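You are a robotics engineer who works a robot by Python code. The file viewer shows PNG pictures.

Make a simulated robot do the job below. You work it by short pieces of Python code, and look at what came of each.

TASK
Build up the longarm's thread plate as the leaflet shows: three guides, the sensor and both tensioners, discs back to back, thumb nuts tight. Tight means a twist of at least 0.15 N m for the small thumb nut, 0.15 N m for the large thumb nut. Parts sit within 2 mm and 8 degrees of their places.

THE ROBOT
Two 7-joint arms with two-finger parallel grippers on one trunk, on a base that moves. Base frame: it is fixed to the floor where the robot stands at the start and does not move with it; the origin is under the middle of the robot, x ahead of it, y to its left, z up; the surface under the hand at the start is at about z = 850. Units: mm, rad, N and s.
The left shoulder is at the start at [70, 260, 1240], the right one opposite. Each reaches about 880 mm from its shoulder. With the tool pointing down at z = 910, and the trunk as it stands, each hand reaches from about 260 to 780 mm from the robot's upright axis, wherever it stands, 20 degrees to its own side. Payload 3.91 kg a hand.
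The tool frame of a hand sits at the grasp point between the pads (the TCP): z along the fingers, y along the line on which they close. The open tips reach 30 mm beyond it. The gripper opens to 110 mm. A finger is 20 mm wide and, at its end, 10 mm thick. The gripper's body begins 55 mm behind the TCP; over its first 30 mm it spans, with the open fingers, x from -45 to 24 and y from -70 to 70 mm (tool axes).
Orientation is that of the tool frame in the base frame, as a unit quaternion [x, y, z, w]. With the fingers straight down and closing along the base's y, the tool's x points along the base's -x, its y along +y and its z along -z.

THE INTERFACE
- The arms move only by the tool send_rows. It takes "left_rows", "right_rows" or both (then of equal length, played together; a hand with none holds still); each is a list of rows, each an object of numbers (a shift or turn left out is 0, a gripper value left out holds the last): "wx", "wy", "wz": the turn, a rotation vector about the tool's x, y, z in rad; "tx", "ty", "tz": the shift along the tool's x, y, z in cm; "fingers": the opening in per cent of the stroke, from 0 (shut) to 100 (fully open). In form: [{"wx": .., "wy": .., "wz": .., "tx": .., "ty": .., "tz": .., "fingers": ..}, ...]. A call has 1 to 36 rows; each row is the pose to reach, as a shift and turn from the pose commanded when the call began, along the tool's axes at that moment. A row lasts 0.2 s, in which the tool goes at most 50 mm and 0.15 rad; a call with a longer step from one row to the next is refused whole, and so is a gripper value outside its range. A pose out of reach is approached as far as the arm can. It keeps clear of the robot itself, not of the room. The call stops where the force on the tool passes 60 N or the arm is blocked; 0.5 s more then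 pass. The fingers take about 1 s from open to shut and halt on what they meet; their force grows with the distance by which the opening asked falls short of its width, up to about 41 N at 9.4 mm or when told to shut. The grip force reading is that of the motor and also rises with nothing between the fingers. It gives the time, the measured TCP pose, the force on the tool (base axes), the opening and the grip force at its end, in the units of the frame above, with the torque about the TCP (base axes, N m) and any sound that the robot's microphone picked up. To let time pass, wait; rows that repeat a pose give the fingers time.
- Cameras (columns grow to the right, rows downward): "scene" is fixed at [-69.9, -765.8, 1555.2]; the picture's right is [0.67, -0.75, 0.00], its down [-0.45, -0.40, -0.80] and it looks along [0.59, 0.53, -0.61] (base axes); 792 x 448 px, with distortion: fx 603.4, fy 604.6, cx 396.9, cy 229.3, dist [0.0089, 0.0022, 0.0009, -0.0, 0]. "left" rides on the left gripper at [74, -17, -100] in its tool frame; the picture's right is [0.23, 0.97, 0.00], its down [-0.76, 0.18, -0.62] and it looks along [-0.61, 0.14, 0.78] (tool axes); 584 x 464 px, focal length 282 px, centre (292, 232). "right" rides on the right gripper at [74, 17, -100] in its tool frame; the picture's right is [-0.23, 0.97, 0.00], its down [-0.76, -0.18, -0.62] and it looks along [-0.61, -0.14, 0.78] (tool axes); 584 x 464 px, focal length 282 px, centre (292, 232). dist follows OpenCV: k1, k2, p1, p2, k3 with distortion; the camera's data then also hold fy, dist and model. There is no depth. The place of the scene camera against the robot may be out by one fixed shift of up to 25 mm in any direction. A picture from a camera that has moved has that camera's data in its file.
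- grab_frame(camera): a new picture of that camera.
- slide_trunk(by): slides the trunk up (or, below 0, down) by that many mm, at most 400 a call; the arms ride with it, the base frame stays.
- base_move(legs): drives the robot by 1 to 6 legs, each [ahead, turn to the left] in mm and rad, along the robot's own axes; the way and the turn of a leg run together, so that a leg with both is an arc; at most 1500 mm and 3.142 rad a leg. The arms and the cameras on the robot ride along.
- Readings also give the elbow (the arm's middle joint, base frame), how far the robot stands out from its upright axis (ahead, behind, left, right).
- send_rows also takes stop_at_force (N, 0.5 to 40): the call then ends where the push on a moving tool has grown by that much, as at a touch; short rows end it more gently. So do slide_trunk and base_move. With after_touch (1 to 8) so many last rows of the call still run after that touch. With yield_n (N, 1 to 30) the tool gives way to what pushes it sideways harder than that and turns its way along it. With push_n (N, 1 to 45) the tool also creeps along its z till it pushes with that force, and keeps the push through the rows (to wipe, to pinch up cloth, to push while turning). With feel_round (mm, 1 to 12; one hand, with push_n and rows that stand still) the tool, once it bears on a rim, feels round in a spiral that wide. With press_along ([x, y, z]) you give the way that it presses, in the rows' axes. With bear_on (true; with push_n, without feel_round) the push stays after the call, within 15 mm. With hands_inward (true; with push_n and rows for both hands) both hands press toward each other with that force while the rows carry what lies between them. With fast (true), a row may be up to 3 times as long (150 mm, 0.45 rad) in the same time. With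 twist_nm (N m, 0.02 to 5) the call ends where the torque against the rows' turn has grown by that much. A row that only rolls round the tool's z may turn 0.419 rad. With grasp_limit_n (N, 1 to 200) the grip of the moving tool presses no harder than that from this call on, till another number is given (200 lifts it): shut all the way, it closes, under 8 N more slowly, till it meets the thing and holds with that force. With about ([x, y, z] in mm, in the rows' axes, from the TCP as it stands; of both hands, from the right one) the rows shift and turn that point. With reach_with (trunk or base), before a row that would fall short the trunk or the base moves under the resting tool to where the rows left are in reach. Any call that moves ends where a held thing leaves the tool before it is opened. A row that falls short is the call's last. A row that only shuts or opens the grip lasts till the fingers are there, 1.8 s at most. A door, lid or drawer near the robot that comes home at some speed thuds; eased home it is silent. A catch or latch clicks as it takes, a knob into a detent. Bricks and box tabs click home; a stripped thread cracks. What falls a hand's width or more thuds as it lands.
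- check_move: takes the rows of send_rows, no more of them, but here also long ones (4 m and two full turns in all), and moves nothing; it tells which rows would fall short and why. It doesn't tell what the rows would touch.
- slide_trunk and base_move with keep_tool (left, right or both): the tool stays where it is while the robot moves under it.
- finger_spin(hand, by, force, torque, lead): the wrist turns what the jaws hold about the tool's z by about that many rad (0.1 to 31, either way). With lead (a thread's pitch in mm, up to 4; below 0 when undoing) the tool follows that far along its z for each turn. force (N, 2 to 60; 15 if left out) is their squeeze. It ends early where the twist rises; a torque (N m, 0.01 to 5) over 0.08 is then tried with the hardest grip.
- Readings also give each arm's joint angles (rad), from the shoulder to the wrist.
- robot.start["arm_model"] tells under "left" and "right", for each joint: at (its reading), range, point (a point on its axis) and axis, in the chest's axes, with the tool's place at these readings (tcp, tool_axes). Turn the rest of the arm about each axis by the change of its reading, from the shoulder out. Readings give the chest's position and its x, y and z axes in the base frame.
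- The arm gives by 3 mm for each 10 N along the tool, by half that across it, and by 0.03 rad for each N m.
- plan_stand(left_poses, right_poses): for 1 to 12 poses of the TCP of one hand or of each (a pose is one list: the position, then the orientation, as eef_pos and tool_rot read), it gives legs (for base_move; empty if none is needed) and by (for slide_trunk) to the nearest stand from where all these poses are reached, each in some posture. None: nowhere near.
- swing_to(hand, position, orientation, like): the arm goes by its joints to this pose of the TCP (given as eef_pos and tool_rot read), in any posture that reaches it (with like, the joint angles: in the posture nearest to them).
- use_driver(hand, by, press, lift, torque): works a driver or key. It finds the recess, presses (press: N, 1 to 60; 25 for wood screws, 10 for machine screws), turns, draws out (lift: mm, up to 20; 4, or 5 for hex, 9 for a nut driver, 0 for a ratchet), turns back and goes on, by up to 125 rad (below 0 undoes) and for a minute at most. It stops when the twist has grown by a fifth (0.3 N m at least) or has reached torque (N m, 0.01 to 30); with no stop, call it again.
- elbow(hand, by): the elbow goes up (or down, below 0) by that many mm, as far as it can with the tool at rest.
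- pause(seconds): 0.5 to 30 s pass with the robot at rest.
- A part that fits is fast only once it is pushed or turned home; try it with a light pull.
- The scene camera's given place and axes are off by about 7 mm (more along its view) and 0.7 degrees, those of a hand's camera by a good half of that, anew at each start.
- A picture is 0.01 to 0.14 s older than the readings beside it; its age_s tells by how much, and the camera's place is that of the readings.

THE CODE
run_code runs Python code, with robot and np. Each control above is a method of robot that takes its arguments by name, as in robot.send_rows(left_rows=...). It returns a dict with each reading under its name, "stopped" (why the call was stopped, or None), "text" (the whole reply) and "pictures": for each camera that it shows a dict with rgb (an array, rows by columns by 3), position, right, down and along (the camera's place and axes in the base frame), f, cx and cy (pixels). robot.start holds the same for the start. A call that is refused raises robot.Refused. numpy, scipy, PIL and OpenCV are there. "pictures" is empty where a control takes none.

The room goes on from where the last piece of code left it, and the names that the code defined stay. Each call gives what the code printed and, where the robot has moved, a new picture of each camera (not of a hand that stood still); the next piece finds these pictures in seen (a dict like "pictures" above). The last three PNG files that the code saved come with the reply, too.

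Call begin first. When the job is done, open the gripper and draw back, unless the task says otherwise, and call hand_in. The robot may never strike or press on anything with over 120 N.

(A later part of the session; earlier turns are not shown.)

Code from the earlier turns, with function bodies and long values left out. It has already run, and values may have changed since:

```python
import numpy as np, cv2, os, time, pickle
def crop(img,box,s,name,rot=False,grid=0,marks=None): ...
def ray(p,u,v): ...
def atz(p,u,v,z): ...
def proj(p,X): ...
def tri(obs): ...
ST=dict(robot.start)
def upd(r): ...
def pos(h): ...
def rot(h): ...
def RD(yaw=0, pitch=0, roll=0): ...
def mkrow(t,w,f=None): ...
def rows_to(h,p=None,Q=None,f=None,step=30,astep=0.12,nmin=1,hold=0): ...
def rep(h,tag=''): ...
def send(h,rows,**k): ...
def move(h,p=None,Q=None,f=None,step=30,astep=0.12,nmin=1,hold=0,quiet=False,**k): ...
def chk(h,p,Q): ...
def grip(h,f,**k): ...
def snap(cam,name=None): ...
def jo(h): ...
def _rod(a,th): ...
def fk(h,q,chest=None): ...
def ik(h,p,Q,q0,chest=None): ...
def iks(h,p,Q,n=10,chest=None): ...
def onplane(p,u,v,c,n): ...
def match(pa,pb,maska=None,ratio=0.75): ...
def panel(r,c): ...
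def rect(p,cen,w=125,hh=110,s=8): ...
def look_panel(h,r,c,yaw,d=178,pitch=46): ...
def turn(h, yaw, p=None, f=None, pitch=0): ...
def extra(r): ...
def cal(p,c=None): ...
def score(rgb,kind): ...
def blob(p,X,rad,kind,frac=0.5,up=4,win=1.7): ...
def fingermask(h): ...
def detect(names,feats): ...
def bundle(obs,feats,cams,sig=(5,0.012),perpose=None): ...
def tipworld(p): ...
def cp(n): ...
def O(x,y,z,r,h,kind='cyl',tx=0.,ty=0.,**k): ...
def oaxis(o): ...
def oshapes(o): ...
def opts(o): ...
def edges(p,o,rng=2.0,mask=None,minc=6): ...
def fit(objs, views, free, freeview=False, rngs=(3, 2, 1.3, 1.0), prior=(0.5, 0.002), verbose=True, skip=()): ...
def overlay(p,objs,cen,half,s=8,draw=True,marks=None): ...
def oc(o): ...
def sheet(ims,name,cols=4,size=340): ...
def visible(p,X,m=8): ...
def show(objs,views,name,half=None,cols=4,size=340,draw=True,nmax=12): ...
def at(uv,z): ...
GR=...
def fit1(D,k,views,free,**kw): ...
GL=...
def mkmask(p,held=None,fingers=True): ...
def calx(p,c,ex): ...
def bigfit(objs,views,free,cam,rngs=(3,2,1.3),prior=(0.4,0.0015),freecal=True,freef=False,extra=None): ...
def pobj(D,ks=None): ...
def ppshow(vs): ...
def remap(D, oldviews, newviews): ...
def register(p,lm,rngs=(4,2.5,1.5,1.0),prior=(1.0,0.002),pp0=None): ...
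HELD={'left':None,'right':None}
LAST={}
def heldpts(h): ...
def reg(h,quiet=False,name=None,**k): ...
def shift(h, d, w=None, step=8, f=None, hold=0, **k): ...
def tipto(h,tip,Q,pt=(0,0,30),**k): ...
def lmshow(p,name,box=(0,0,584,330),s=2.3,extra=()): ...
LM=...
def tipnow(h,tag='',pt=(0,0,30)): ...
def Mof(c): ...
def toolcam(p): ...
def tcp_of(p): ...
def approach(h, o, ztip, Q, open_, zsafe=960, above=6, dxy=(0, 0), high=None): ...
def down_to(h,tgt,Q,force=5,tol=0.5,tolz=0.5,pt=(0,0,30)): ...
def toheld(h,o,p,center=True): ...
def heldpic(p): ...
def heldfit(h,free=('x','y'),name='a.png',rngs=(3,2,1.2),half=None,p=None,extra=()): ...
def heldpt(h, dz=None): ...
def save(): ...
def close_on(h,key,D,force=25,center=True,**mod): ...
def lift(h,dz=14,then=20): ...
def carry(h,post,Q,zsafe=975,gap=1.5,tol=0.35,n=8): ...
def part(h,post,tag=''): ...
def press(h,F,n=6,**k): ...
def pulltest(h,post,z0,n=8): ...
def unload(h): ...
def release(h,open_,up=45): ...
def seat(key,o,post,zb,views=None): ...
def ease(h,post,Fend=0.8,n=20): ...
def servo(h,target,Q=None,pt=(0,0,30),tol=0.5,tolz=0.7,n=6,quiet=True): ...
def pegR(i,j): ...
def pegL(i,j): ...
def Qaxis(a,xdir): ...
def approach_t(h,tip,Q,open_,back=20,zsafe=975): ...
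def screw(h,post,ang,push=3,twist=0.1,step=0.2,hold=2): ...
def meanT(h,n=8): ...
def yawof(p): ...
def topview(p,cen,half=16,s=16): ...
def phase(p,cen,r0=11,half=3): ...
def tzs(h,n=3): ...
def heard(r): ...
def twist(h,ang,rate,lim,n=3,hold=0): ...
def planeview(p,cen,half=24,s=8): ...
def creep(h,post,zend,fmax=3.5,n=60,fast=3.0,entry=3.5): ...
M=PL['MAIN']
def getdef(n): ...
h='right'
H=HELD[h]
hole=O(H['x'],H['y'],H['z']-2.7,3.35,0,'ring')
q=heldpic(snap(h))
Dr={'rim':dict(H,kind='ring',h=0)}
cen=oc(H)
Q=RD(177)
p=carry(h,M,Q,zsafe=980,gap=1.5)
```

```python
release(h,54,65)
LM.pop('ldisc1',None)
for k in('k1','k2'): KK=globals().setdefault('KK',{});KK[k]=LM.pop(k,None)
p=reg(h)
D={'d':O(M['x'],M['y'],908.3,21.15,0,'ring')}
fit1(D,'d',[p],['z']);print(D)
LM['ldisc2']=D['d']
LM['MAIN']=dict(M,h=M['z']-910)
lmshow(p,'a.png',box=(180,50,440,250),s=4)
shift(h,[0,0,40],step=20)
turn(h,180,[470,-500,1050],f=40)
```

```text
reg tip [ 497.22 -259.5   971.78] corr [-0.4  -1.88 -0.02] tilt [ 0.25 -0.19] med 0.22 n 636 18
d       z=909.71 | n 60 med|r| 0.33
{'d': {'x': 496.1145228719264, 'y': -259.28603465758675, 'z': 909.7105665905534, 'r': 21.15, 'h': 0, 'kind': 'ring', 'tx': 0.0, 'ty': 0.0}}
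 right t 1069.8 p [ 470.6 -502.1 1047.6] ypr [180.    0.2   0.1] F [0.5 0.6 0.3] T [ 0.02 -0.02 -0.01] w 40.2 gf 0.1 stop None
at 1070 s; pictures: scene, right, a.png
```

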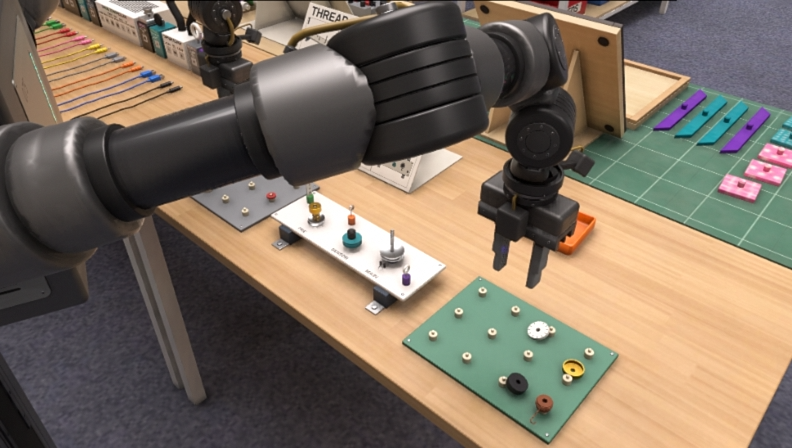

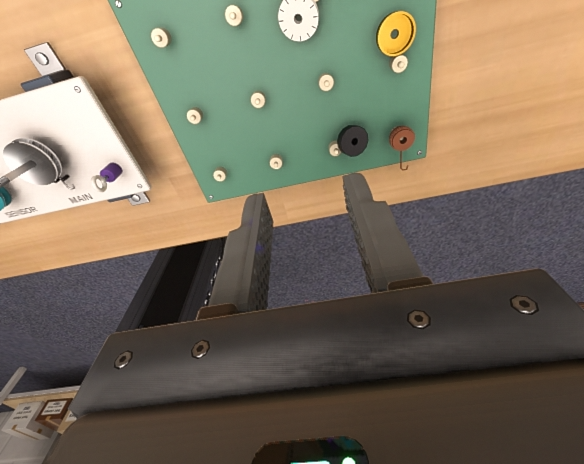

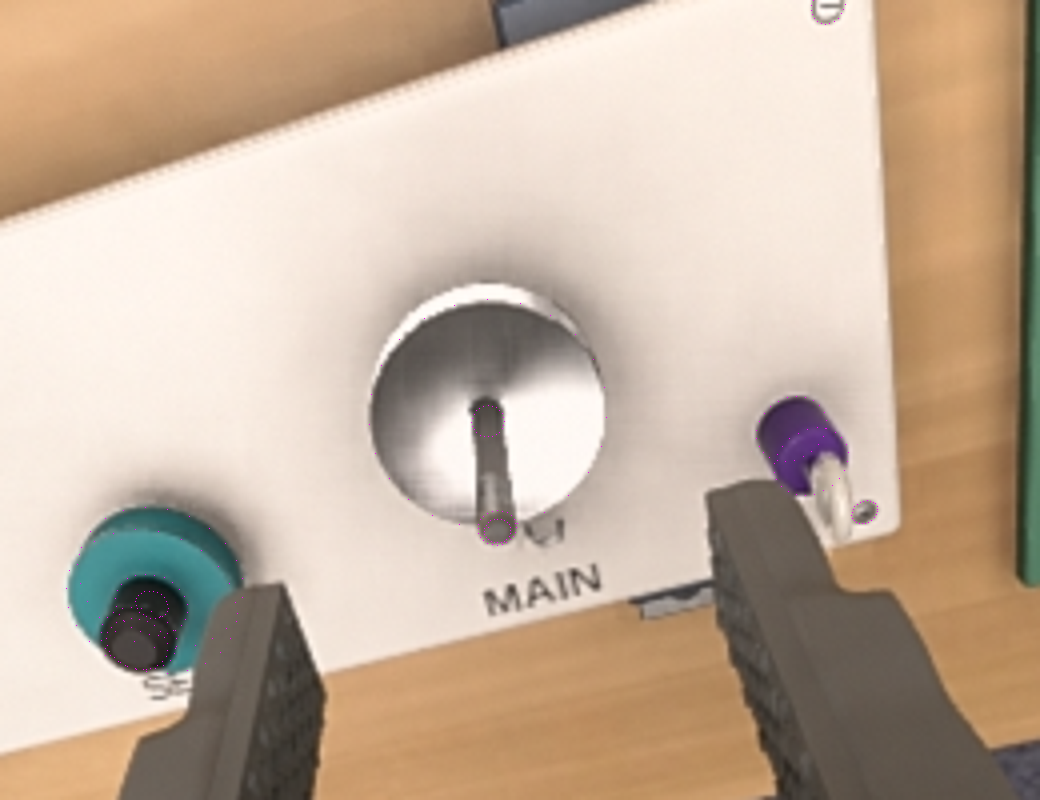

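```python
p1=p;LM.pop('ldisc2');p2=reg('right')
D={'d':O(M['x'],M['y'],909.0,21.15,0,'ring')}
fit1(D,'d',[p1,p2],['x','y','z','tx','ty'],rngs=(2,1.5,1.0))
lo=O(M['x'],M['y'],901.3,21.15,0,'ring')
cen=oc(D['d'])-[0,0,4]
sheet([overlay(v,[D['d'],lo],cen,36,draw=dr) for v in(p1,p2) for dr in(False,True)],'a.png',2,500)
```

```text
reg tip [ 469.49 -503.48 1018.38] corr [-0.99 -1.32  0.77] tilt [-0.2   0.08] med 0.17 n 651 18
d       x=495.71 y=-259.01 z=908.92 tx=-0.018 ty=0.014 | n 108 med|r| 0.21
at 1070 s; pictures: a.png
```

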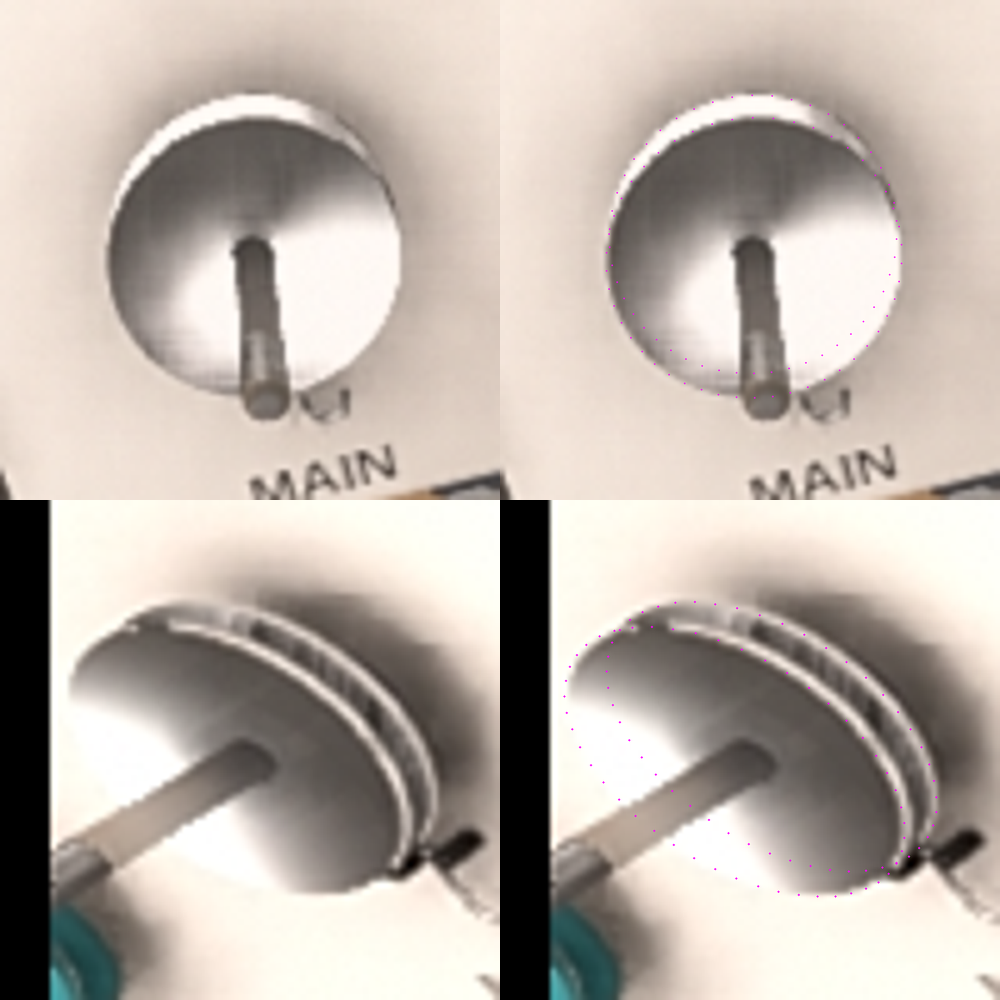

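```python
LM['ldisc2']=D['d'];save()
h='left';o=GL['feltB'];Q=RD(180)
p=approach(h,o,867.5,Q,30,zsafe=975,above=8)
Df={'d':dict(o)};fit1(Df,'d',[p],['x','y'])
p=down_to(h,[o['x'],o['y'],867.7],Q)
lmshow(LAST[h],'a.png')
```

```text
left t 1071.0 p [ 496.    62.3 1006.5] ypr [-180.     0.3    0. ] F [-0.2  1.  -0.1] T [-0.03 -0.02 -0.02] w 29.9 gf 0.0 stop None
  servo 3 err [ 0.03 -0.32 -0.88] ang [ 0.02  0.51 -0.12] med 0.19 n 443 10
d       x=493.33 y=62.55 | n 60 med|r| 0.06
  servo 3 err [-0.01 -0.   -0.16] ang [ 0.05  0.49 -0.11] med 0.19 n 393 9
at 1077 s; pictures: scene, left, a.png
```

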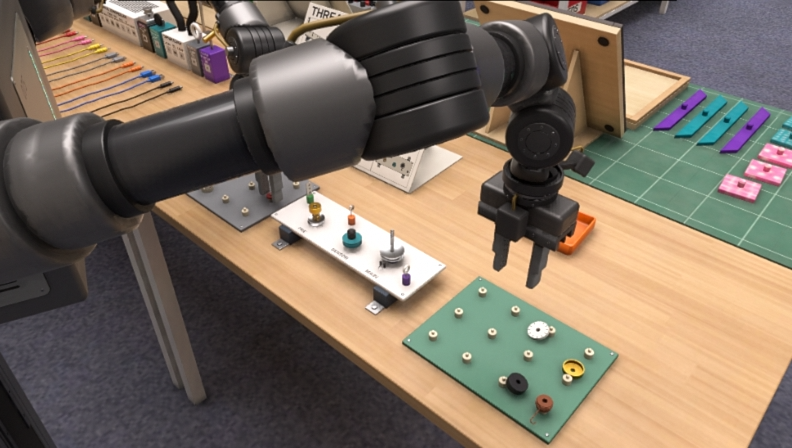

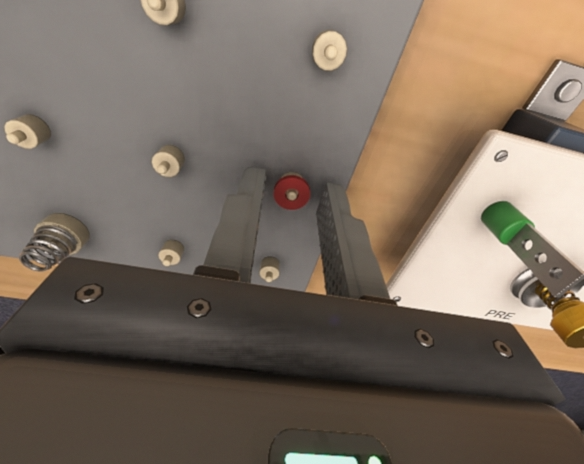

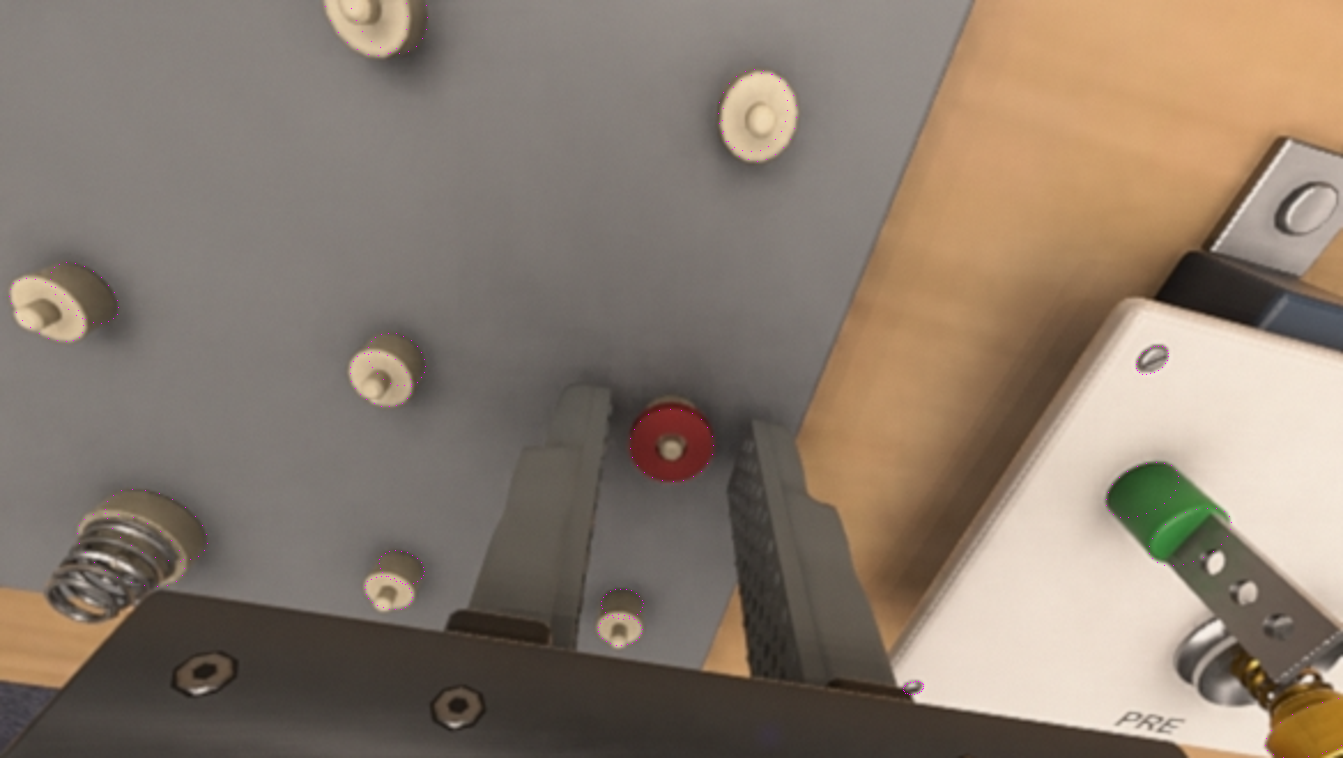

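```python
close_on(h,'feltB',GL,16)
HELD[h].update(tx=0.,ty=0.)
lift(h,14,20)
heldfit(h,('x','y'))
print(HELD[h]);LM['pL10']=pegL(1,0)
```

```text
closed left t 1078.7 p [492.4  63.5 897.9] ypr [-179.9   -0.3   -0.2] F [ 0.  -0.3  0.4] T [-0.03  0.    0.  ] w 18.2 gf 15.1 stop None
reg tip [493.83  62.27 868.46] corr [ 1.25 -1.35  0.56] tilt [ 0.42 -0.03] med 0.19 n 353 10
held as grasped {'x': np.float64(0.38), 'y': np.float64(-0.25), 'z': np.float64(-27.53), 'tx': np.float64(-0.01), 'ty': np.float64(0.0)}
lifted left t 1080.5 p [494.   64.2 911.8] ypr [-179.9   -0.3   -0.2] F [-0.2 -0.1 -0.2] T [ 0.01 -0.03 -0.03] w 18.2 gf 15.1 stop None
held    x=0.84 y=0.41 | n 34 med|r| 0.24
{'x': 0.836215261151353, 'y': 0.4072814295050749, 'z': np.float64(-27.52726852279037), 'r': 9.410790562513347, 'h': 3.0, 'kind': 'cyl', 'tx': 0.0, 'ty': 0.0}
at 1082 s; pictures: scene, left, a.png
```

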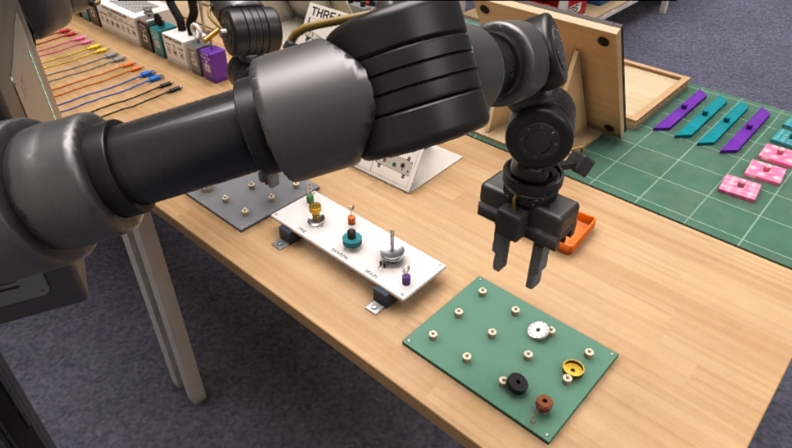

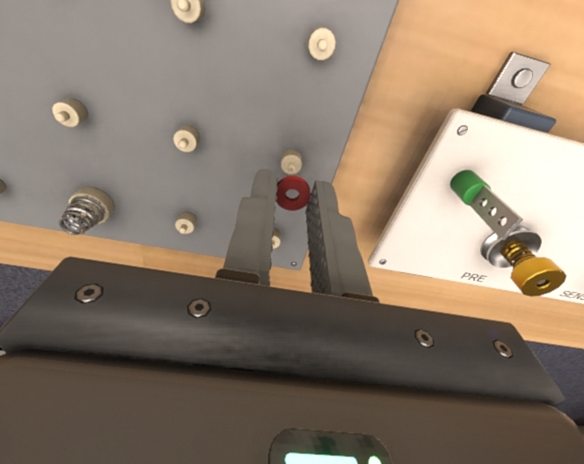

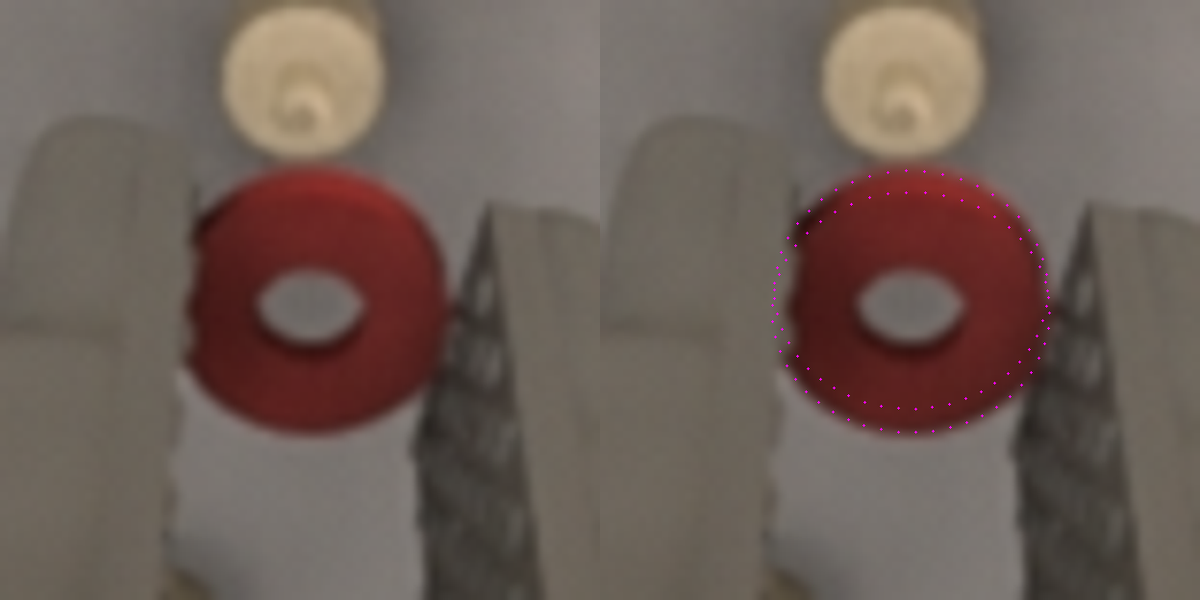

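```python
Q=RD(177)
print(ik('left',np.array([M['x'],M['y'],1010.]),Q,jo('left')),ik('left',np.array([M['x'],M['y'],939.]),Q,jo('left')))
p=carry(h,M,Q,zsafe=980,gap=1.5)
part(h,M)
lmshow(p,'a.png',box=(180,90,440,290),s=4)
```

```text
(array([ 1.81, -0.22, -2.03,  1.14, -1.19,  0.41,  0.17]), np.float64(1.2710574864626038e-13), np.float64(0.17955172869459912)) (array([ 1.63, -0.23, -2.  ,  1.04, -1.21,  0.27,  0.08]), np.float64(6.725804022493794e-13), np.float64(0.16975254871441092))
 left t 1086.5 p [ 499.6 -258.6 1014.3] ypr [177.1  -0.    0.2] F [ 0.1 -1.1  0.1] T [-0.03  0.01 -0.01] w 18.2 gf 15.3 stop None
  servo 1 err [-0.01  0.34  0.59] ang [ 0.17 -0.09 -0.15] med 0.24 n 733 17
  servo 2 err [-0.03  0.33  0.12] ang [ 0.16 -0.13 -0.13] med 0.25 n 711 17
 off [ 0.03 -0.34] bottom z 952.08 (below top -1.37) F [-0.6 -0.9 -0.7] w 18.2 med 0.25 17
at 1090 s; pictures: scene, left, a.png
```

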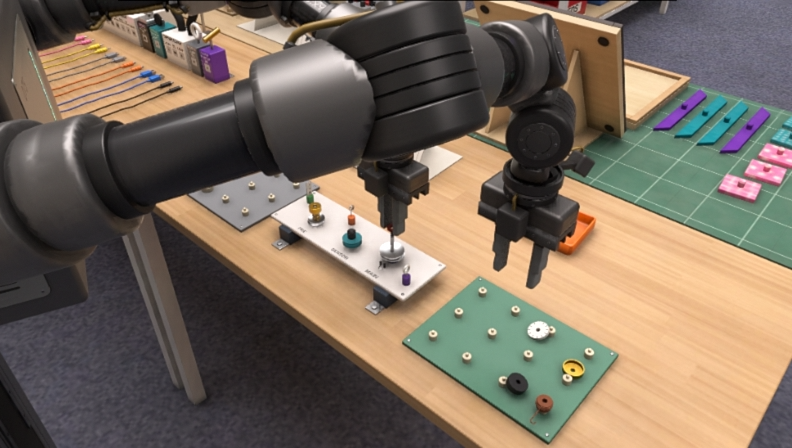

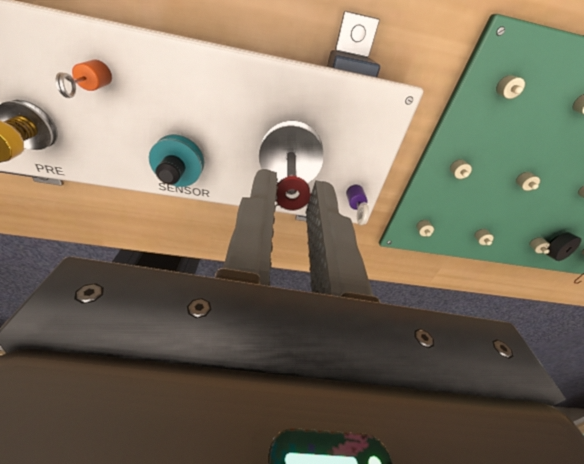

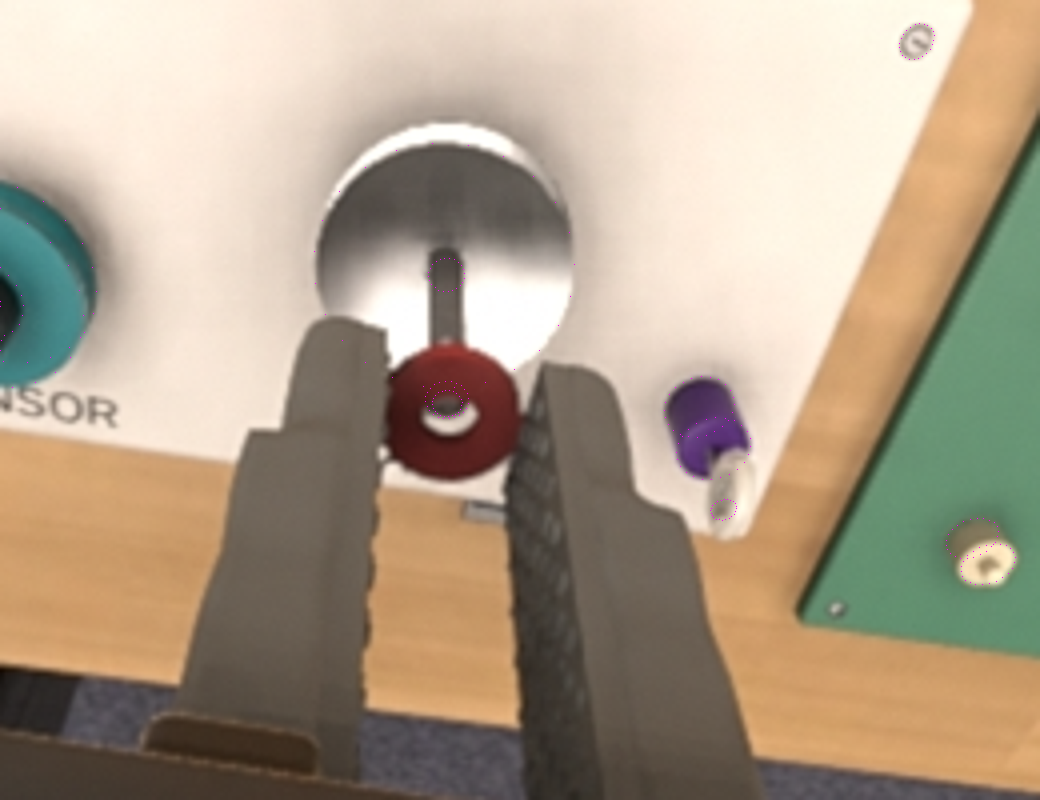

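```python
ok=creep(h,M,909.8,fmax=2.5)
if ok:
    release(h,26,65)
    LM['MAIN']=dict(M,h=M['z']-913)
    p=reg(h)
    Df={'d':O(M['x'],M['y'],909.5,9.42,0,'ring')};fit1(Df,'d',[p],['z'])
lmshow(LAST[h],'a.png',box=(180,60,440,260),s=4)
```

```text
creep False steps 12 max F [3.1 1.4 4.1]
end off [0.05 0.12] bottom z 936.08 (below top 14.63) F [-0.3  0.1  4.1] w 18.2 med 0.23 14
at 1098 s; pictures: scene, left, a.png
```

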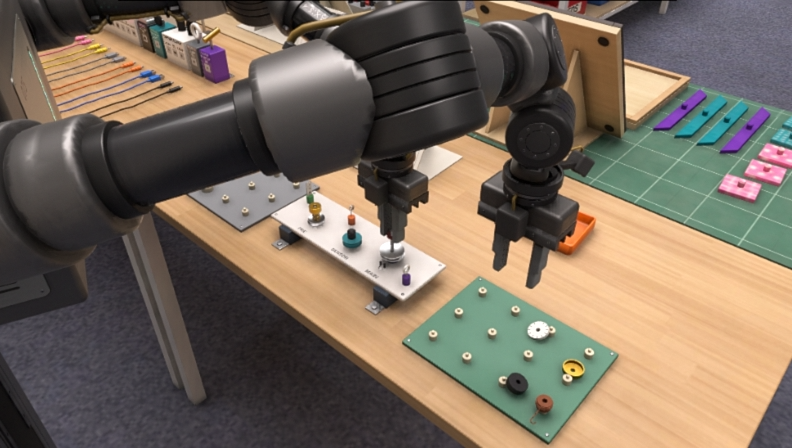

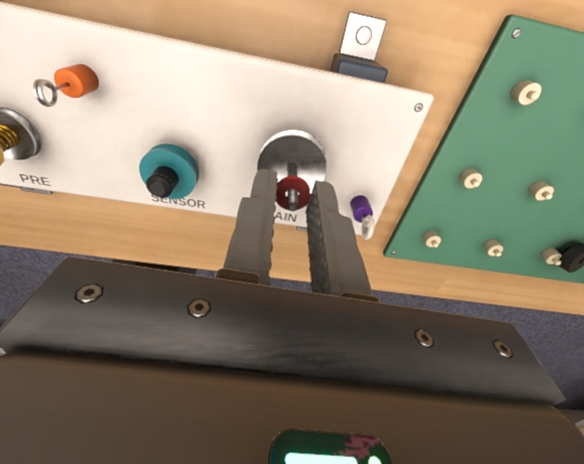

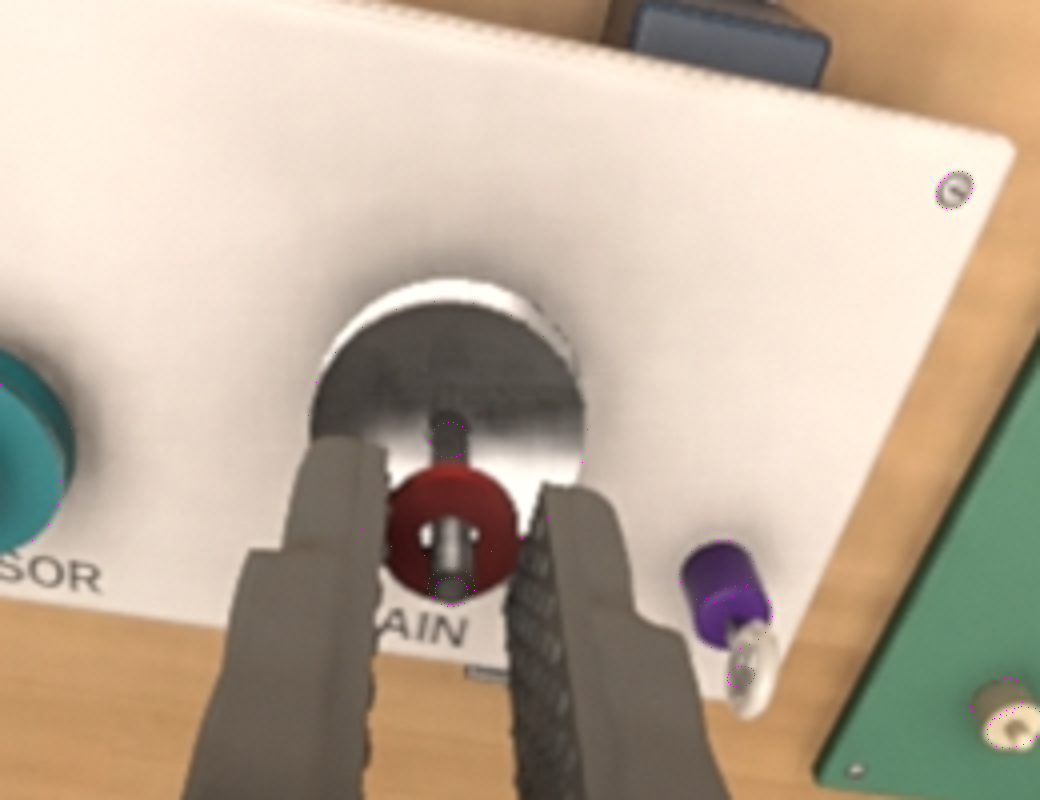

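```python
H0=dict(HELD[h])
q=heldpic(snap(h));Dt={'f':dict(H0)}
fit(Dt,[q],{'f':['x','y','tx']},rngs=(3,2,1.2))
cen=oc(H0);sheet([overlay(q,[H0],cen,20,draw=False),overlay(q,[Dt['f']],cen,20)],'a.png',2,600)
r=upd(robot.pause(seconds=0.6));print(ST['left_wrist_force'],ST['left_wrist_torque'])
```

```text
f       x=0.85 y=0.38 tx=-0.037 | n 33 med|r| 0.15
[-0.8, -0.2, 2.9] [0.0, 0.01, 0.01]
at 1099 s; pictures: scene, a.png
```

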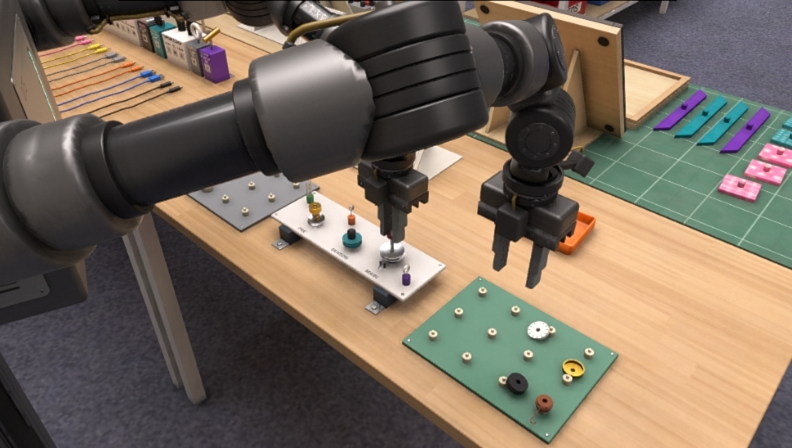

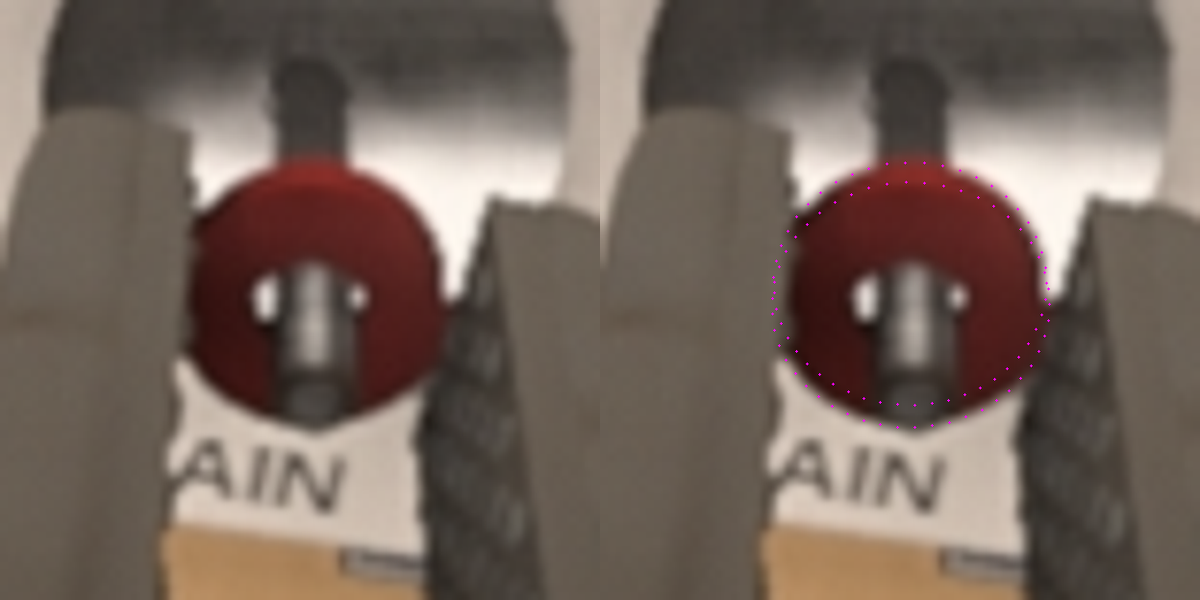

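```python
shift(h,[0,-0.3,2],step=1.5,hold=1);part(h,M,'up')
HELD[h].update(x=0.6,y=0.3)
for i in range(8):
    p=LAST[h];b=p['T']+p['Q'].apply(heldpt(h));e=np.array([M['x'],M['y']])-b[:2]
    shift(h,[*(0.5*e),-1.0],step=1.5,hold=1);b,F=part(h,M,str(i))
    if F[2]>2.5: break
```

```text
up off [ 0.15 -0.28] bottom z 936.60 (below top 14.11) F [-2.1  0.2  0.6] w 18.2 med 0.24 14
0 off [ 0.37 -0.15] bottom z 936.11 (below top 14.60) F [-0.4  0.6  2.3] w 18.2 med 0.25 14
1 off [ 0.37 -0.15] bottom z 936.12 (below top 14.60) F [0.4 0.2 2. ] w 18.2 med 0.25 14
2 off [0.24 0.05] bottom z 936.04 (below top 14.68) F [ 0.1 -1.8  4.3] w 18.2 med 0.26 14
at 1101 s; pictures: scene
```

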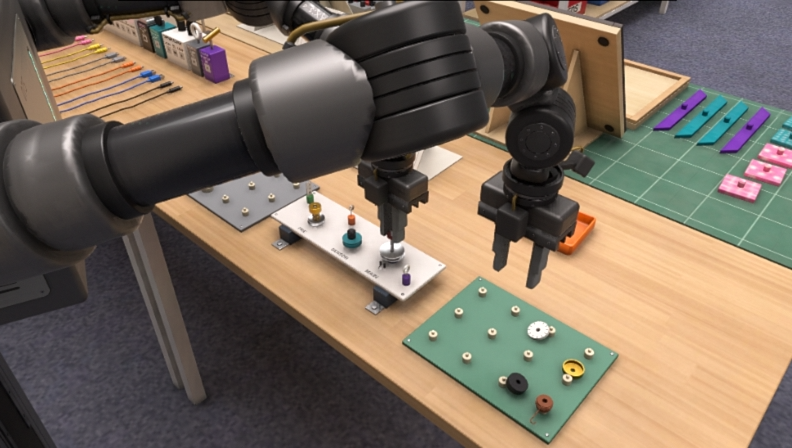

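```python
HELD[h].update(x=1.3,y=0.4)
shift(h,[-0.5,0,2.2],step=1.5,hold=1);part(h,M,'up')
for i in range(6):
    p=LAST[h];b=p['T']+p['Q'].apply(heldpt(h));e=np.array([M['x'],M['y']])-b[:2]
    shift(h,[*(0.6*e),-1.0 if np.linalg.norm(e)<0.35 or b[2]<935.5 else 0],step=1.5,hold=1);b,F=part(h,M,str(i))
    if F[2]>2.5: break
```

```text
up off [-0.98  0.62] bottom z 936.06 (below top 14.65) F [0.5 0.2 0.1] w 18.2 med 0.24 14
0 off [-0.98  0.59] bottom z 936.04 (below top 14.67) F [ 0.5 -0.4  0.8] w 18.2 med 0.24 15
1 off [-0.41 -0.31] bottom z 936.78 (below top 13.93) F [-1.6  1.1 -1.2] w 18.2 med 0.25 15
2 off [-0.35 -0.23] bottom z 937.01 (below top 13.71) F [-1.8  0.6 -0.4] w 18.2 med 0.24 15
3 off [-0.33 -0.19] bottom z 937.00 (below top 13.71) F [-2.6 -0.3  0.5] w 18.2 med 0.23 15
4 off [-0.32 -0.25] bottom z 937.04 (below top 13.67) F [-2.1  1.2  0. ] w 18.2 med 0.25 15
5 off [-0.32 -0.28] bottom z 937.02 (below top 13.69) F [-4.   1.6 -0.3] w 18.2 med 0.25 15
at 1105 s; pictures: scene
```

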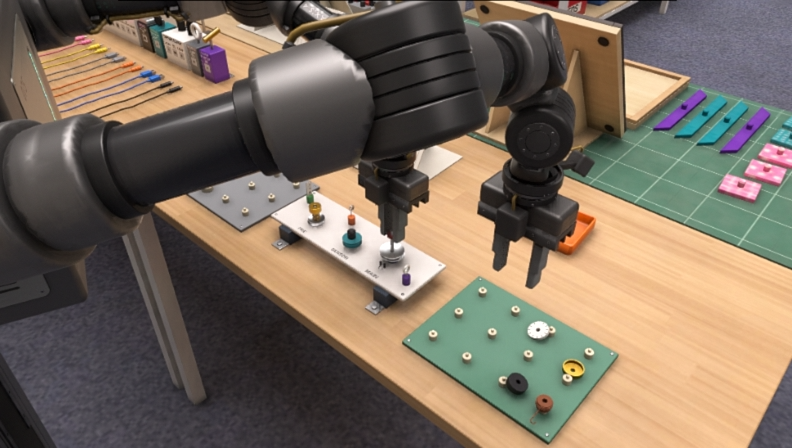

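```python
HELD[h].update(x=0.15,y=0.55)
shift(h,[-1.5,0.7,0],step=1.5,hold=1);part(h,M,'up')
for i in range(8):
    p=LAST[h];b=p['T']+p['Q'].apply(heldpt(h));e=np.array([M['x'],M['y']])-b[:2]
    shift(h,[*(0.6*e),-1.0 if np.linalg.norm(e)<0.4 or b[2]<935.5 else 0],step=1.5,hold=1);b,F=part(h,M,str(i))
    if F[2]>2.5 or b[2]<934: break
```

```text
up off [0.52 0.2 ] bottom z 936.80 (below top 13.91) F [-0.6  0.8  0.6] w 18.2 med 0.25 15
0 off [-0.11  0.57] bottom z 936.10 (below top 14.61) F [ 0.9 -0.6 -0.4] w 18.2 med 0.24 14
1 off [-0.18  0.52] bottom z 936.06 (below top 14.65) F [ 0.4 -0.1 -0.2] w 18.2 med 0.25 15
2 off [-0.17  0.48] bottom z 936.09 (below top 14.62) F [0.  1.  0.1] w 18.2 med 0.25 15
3 off [-0.11  0.43] bottom z 936.12 (below top 14.59) F [0.7 0.4 0.4] w 18.2 med 0.25 14
4 off [ 0.64 -0.38] bottom z 936.04 (below top 14.67) F [0.4 0.7 0.7] w 18.2 med 0.25 14
5 off [-0.01  0.2 ] bottom z 935.70 (below top 15.01) F [0.  0.  0.8] w 18.2 med 0.22 14
6 off [-0.31  0.23] bottom z 935.64 (below top 15.07) F [-0.5 -1.1 -0.2] w 18.2 med 0.25 14
7 off [-0.2  0. ] bottom z 934.29 (below top 16.42) F [0.7 0.1 0. ] w 18.2 med 0.25 14
at 1110 s; pictures: scene
```

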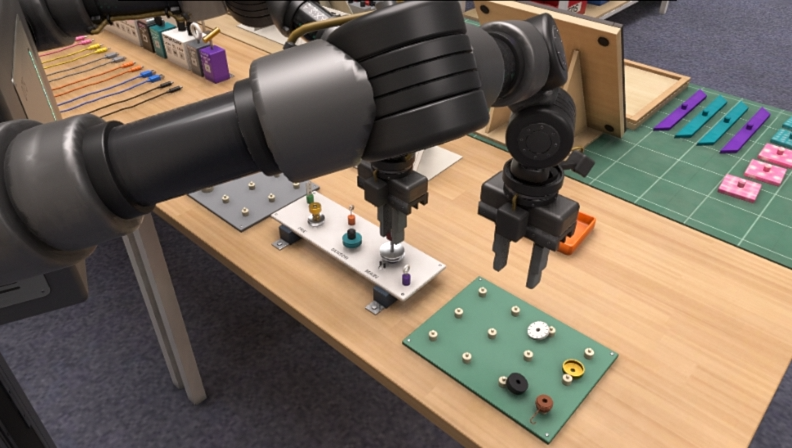

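```python
ok=creep(h,M,909.8,fmax=2.5)
if ok:
    release(h,26,65)
    LM['MAIN']=dict(M,h=M['z']-913)
    p=reg(h)
    Df={'d':O(M['x'],M['y'],909.5,9.42,0,'ring')};fit1(Df,'d',[p],['z'])
lmshow(LAST[h],'a.png',box=(180,60,440,260),s=4)
```

```text
creep True steps 10 max F [1.  1.2 1.2]
end off [-0.36 -0.09] bottom z 909.53 (below top 41.18) F [ 0.9  0.9 -0.1] w 18.2 med 0.26 13
reg tip [ 496.58 -258.78  974.67] corr [-0.05 -0.76  0.67] tilt [-0.16 -0.18] med 0.23 n 809 18
d       z=908.27 | n 54 med|r| 0.33
at 1123 s; pictures: scene, left, a.png
```

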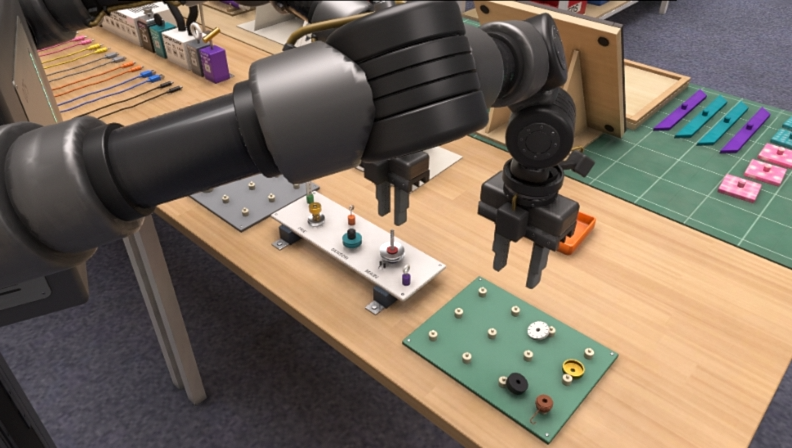

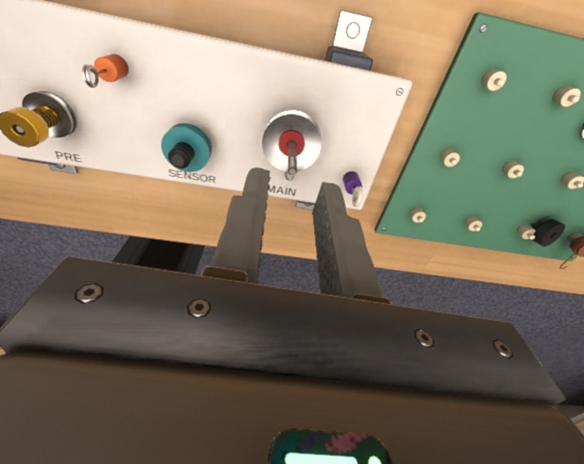

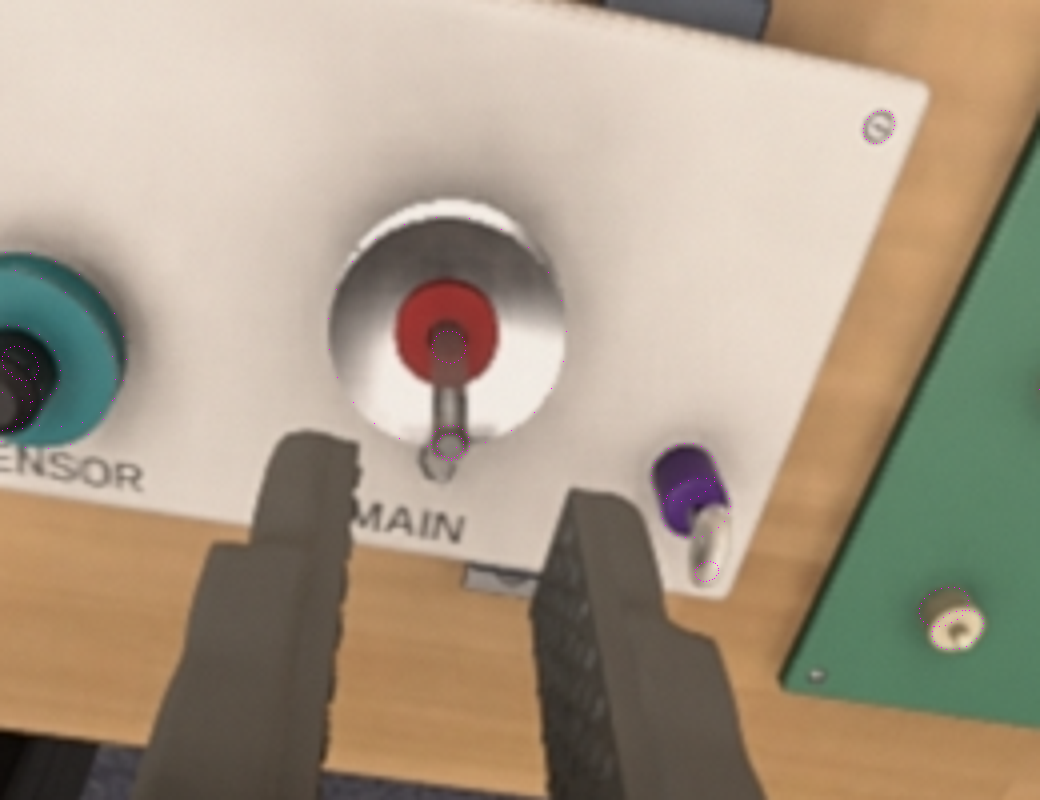

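```python
shift('left',[0,0,45],step=20)
turn('left',180,[480,120,1040],f=36)
save()
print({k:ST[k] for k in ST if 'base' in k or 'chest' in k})
print(getdef('ik'))
```

```text
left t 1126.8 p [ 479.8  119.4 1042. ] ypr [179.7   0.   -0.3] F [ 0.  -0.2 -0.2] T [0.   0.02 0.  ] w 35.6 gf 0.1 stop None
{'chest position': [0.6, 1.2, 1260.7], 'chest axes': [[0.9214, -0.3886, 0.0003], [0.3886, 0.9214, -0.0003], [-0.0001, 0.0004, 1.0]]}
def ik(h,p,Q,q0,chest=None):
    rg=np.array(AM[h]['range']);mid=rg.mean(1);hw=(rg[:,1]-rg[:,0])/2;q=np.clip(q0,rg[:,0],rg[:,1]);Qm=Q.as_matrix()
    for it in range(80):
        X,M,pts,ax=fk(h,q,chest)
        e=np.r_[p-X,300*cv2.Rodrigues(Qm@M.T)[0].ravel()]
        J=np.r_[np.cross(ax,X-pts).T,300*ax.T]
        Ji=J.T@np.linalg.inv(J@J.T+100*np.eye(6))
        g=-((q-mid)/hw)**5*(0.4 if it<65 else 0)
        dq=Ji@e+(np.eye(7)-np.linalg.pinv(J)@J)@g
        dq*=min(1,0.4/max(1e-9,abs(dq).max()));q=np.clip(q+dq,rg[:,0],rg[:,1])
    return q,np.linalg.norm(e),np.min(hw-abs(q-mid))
at 1127 s; pictures: scene, left
```

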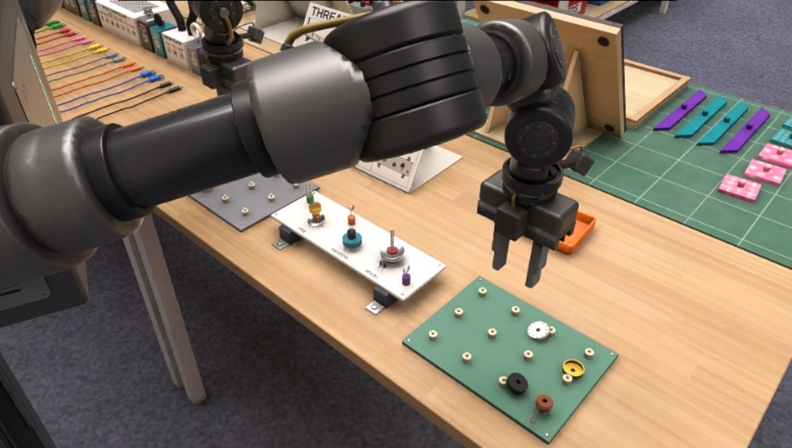

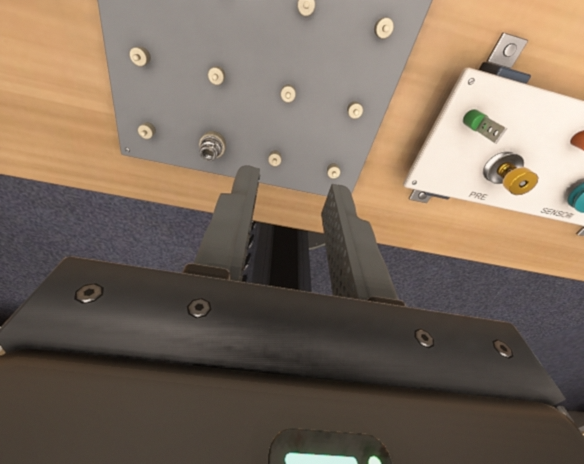

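```python
print(getdef('fk'))
def chest_at(deg):
    a=np.radians(deg);return (np.array(ST['chest position']),np.array([[np.cos(a),np.sin(a),0],[-np.sin(a),np.cos(a),0],[0,0,1]]))
print(oaxis(GR['dial']),oaxis(GR['bnut']))
```

```text
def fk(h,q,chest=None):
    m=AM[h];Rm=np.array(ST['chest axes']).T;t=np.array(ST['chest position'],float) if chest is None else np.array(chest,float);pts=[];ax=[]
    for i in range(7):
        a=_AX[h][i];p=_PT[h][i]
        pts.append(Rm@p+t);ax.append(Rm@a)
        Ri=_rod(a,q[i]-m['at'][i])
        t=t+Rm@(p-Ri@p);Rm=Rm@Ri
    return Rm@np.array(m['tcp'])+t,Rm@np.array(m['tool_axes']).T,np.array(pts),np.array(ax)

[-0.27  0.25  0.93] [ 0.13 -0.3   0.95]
at 1127 s; pictures: none, as the robot has not moved
```

```python
def ik_at(deg,h,p,Q,q0):
    old=ST['chest axes'];ST['chest axes']=chest_at(deg)[1].tolist()
    try: return ik(h,np.array(p,float),Q,q0)
    finally: ST['chest axes']=old
def tst(name,h,tip,Q,degs=(0,-8,-14,-18,-23)):
    out=[]
    for d in degs:
        q0=jo(h).copy();x=Q.apply([1,0,0]);yaw=np.degrees(np.arctan2(-x[1],-x[0]))%360
        q0[6]=np.clip(q0[6]+(-1 if h=='right' else 1)*np.radians(yaw-180),-2.8,2.8)
        q,e,m=ik_at(d,h,np.array(tip)-Q.apply([0,0,30]),Q,q0);out.append('%d: e%.1f m%.2f'%(d,e,m))
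    print(name,' | '.join(out),np.round(q,2))
tst('cup','right',[513,-594.5,860],RD(180))
ad=oaxis(GR['dial']);an=oaxis(GR['bnut'])
for nm,o,a in(('dial',GR['dial'],ad),('bnut',GR['bnut'],an)):
    low=a[:2]/np.linalg.norm(a[:2])
    for ang in(0,45,90,135,180,-135,-90,-45):
        xd=np.array([np.cos(np.radians(ang)),np.sin(np.radians(ang))])
        tst('%s camdir %d (low side %d)'%(nm,ang,np.degrees(np.arctan2(low[1],low[0]))),'right',oc(o)-a*4,Qaxis(a,xd))
tst('cone','left',[430,191,868],RD(180))
```

```text
cup 0: e0.0 m0.24 | -8: e0.0 m0.24 | -14: e0.0 m0.24 | -18: e0.0 m0.30 | -23: e40.2 m0.00 [ 1.47  0.13 -2.57  0.36 -0.84  0.92 -1.31]
dial camdir 0 (low side 137) 0: e0.0 m0.30 | -8: e0.0 m0.31 | -14: e0.0 m0.31 | -18: e0.0 m0.32 | -23: e0.0 m0.32 [ 1.4   0.4  -1.68  1.09 -1.14 -0.38 -1.35]
dial camdir 45 (low side 137) 0: e0.0 m0.31 | -8: e0.0 m0.33 | -14: e0.0 m0.34 | -18: e0.0 m0.35 | -23: e0.0 m0.37 [ 1.45  0.39 -1.8   1.11 -1.09 -0.31 -2.04]
dial camdir 90 (low side 137) 0: e0.0 m0.36 | -8: e0.0 m0.40 | -14: e0.0 m0.41 | -18: e0.0 m0.39 | -23: e0.0 m0.36 [ 1.56  0.34 -2.08  1.16 -0.96 -0.16 -2.64]
dial camdir 135 (low side 137) 0: e57.0 m0.00 | -8: e48.6 m0.00 | -14: e47.9 m0.00 | -18: e50.1 m0.00 | -23: e56.1 m0.00 [ 1.75  0.17 -2.57  1.24 -0.58  0.08 -3.  ]
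dial camdir 180 (low side 137) 0: e0.0 m0.27 | -8: e0.0 m0.28 | -14: e0.0 m0.28 | -18: e0.0 m0.28 | -23: e0.0 m0.29 [ 1.37  0.4  -1.58  1.08 -1.18 -0.44  1.74]
dial camdir -135 (low side 137) 0: e0.0 m0.29 | -8: e0.0 m0.30 | -14: e0.0 m0.31 | -18: e0.0 m0.31 | -23: e0.0 m0.31 [ 1.39  0.4  -1.66  1.09 -1.15 -0.4   1.02]
dial camdir -90 (low side 137) 0: e0.0 m0.30 | -8: e0.0 m0.30 | -14: e0.0 m0.31 | -18: e0.0 m0.31 | -23: e0.0 m0.32 [ 1.4   0.4  -1.66  1.09 -1.15 -0.39  0.28]
dial camdir -45 (low side 137) 0: e0.0 m0.30 | -8: e0.0 m0.30 | -14: e0.0 m0.31 | -18: e0.0 m0.31 | -23: e0.0 m0.32 [ 1.4   0.4  -1.66  1.09 -1.15 -0.39 -0.54]
bnut camdir 0 (low side -66) 0: e0.0 m0.19 | -8: e0.0 m0.22 | -14: e0.0 m0.23 | -18: e0.0 m0.25 | -23: e0.0 m0.15 [ 1.55  0.31 -2.41  0.64 -1.11  0.95 -1.55]
bnut camdir 45 (low side -66) 0: e0.0 m0.22 | -8: e0.0 m0.26 | -14: e0.0 m0.29 | -18: e0.0 m0.30 | -23: e0.0 m0.12 [ 1.57  0.32 -2.45  0.7  -1.03  0.95 -2.22]
bnut camdir 90 (low side -66) 0: e0.0 m0.04 | -8: e0.0 m0.10 | -14: e0.0 m0.13 | -18: e0.0 m0.08 | -23: e1.3 m0.00 [ 1.62  0.34 -2.57  0.82 -0.81  0.98 -2.81]
bnut camdir 135 (low side -66) 0: e194.0 m0.00 | -8: e180.3 m0.00 | -14: e174.2 m0.00 | -18: e171.4 m0.00 | -23: e168.9 m0.00 [ 1.75  0.32 -2.57  0.99 -0.29  1.07 -3.  ]
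bnut camdir 180 (low side -66) 0: e0.0 m0.18 | -8: e0.0 m0.20 | -14: e0.0 m0.21 | -18: e0.0 m0.22 | -23: e0.0 m0.17 [ 1.54  0.3  -2.4   0.62 -1.13  0.94  1.57]
bnut camdir -135 (low side -66) 0: e0.0 m0.19 | -8: e0.0 m0.21 | -14: e0.0 m0.22 | -18: e0.0 m0.23 | -23: e0.0 m0.16 [ 1.54  0.3  -2.41  0.63 -1.12  0.95  0.83]
bnut camdir -90 (low side -66) 0: e0.0 m0.19 | -8: e0.0 m0.21 | -14: e0.0 m0.22 | -18: e0.0 m0.23 | -23: e0.0 m0.16 [ 1.54  0.3  -2.41  0.63 -1.12  0.95  0.05]
bnut camdir -45 (low side -66) 0: e0.0 m0.19 | -8: e0.0 m0.21 | -14: e0.0 m0.22 | -18: e0.0 m0.23 | -23: e0.0 m0.16 [ 1.54  0.3  -2.41  0.63 -1.12  0.95 -0.78]
cone 0: e0.0 m0.29 | -8: e0.0 m0.26 | -14: e0.0 m0.23 | -18: e0.0 m0.17 | -23: e0.0 m0.10 [ 1.53  1.   -2.    2.41 -1.26 -0.36  0.19]
at 1127 s; pictures: none, as the robot has not moved
```

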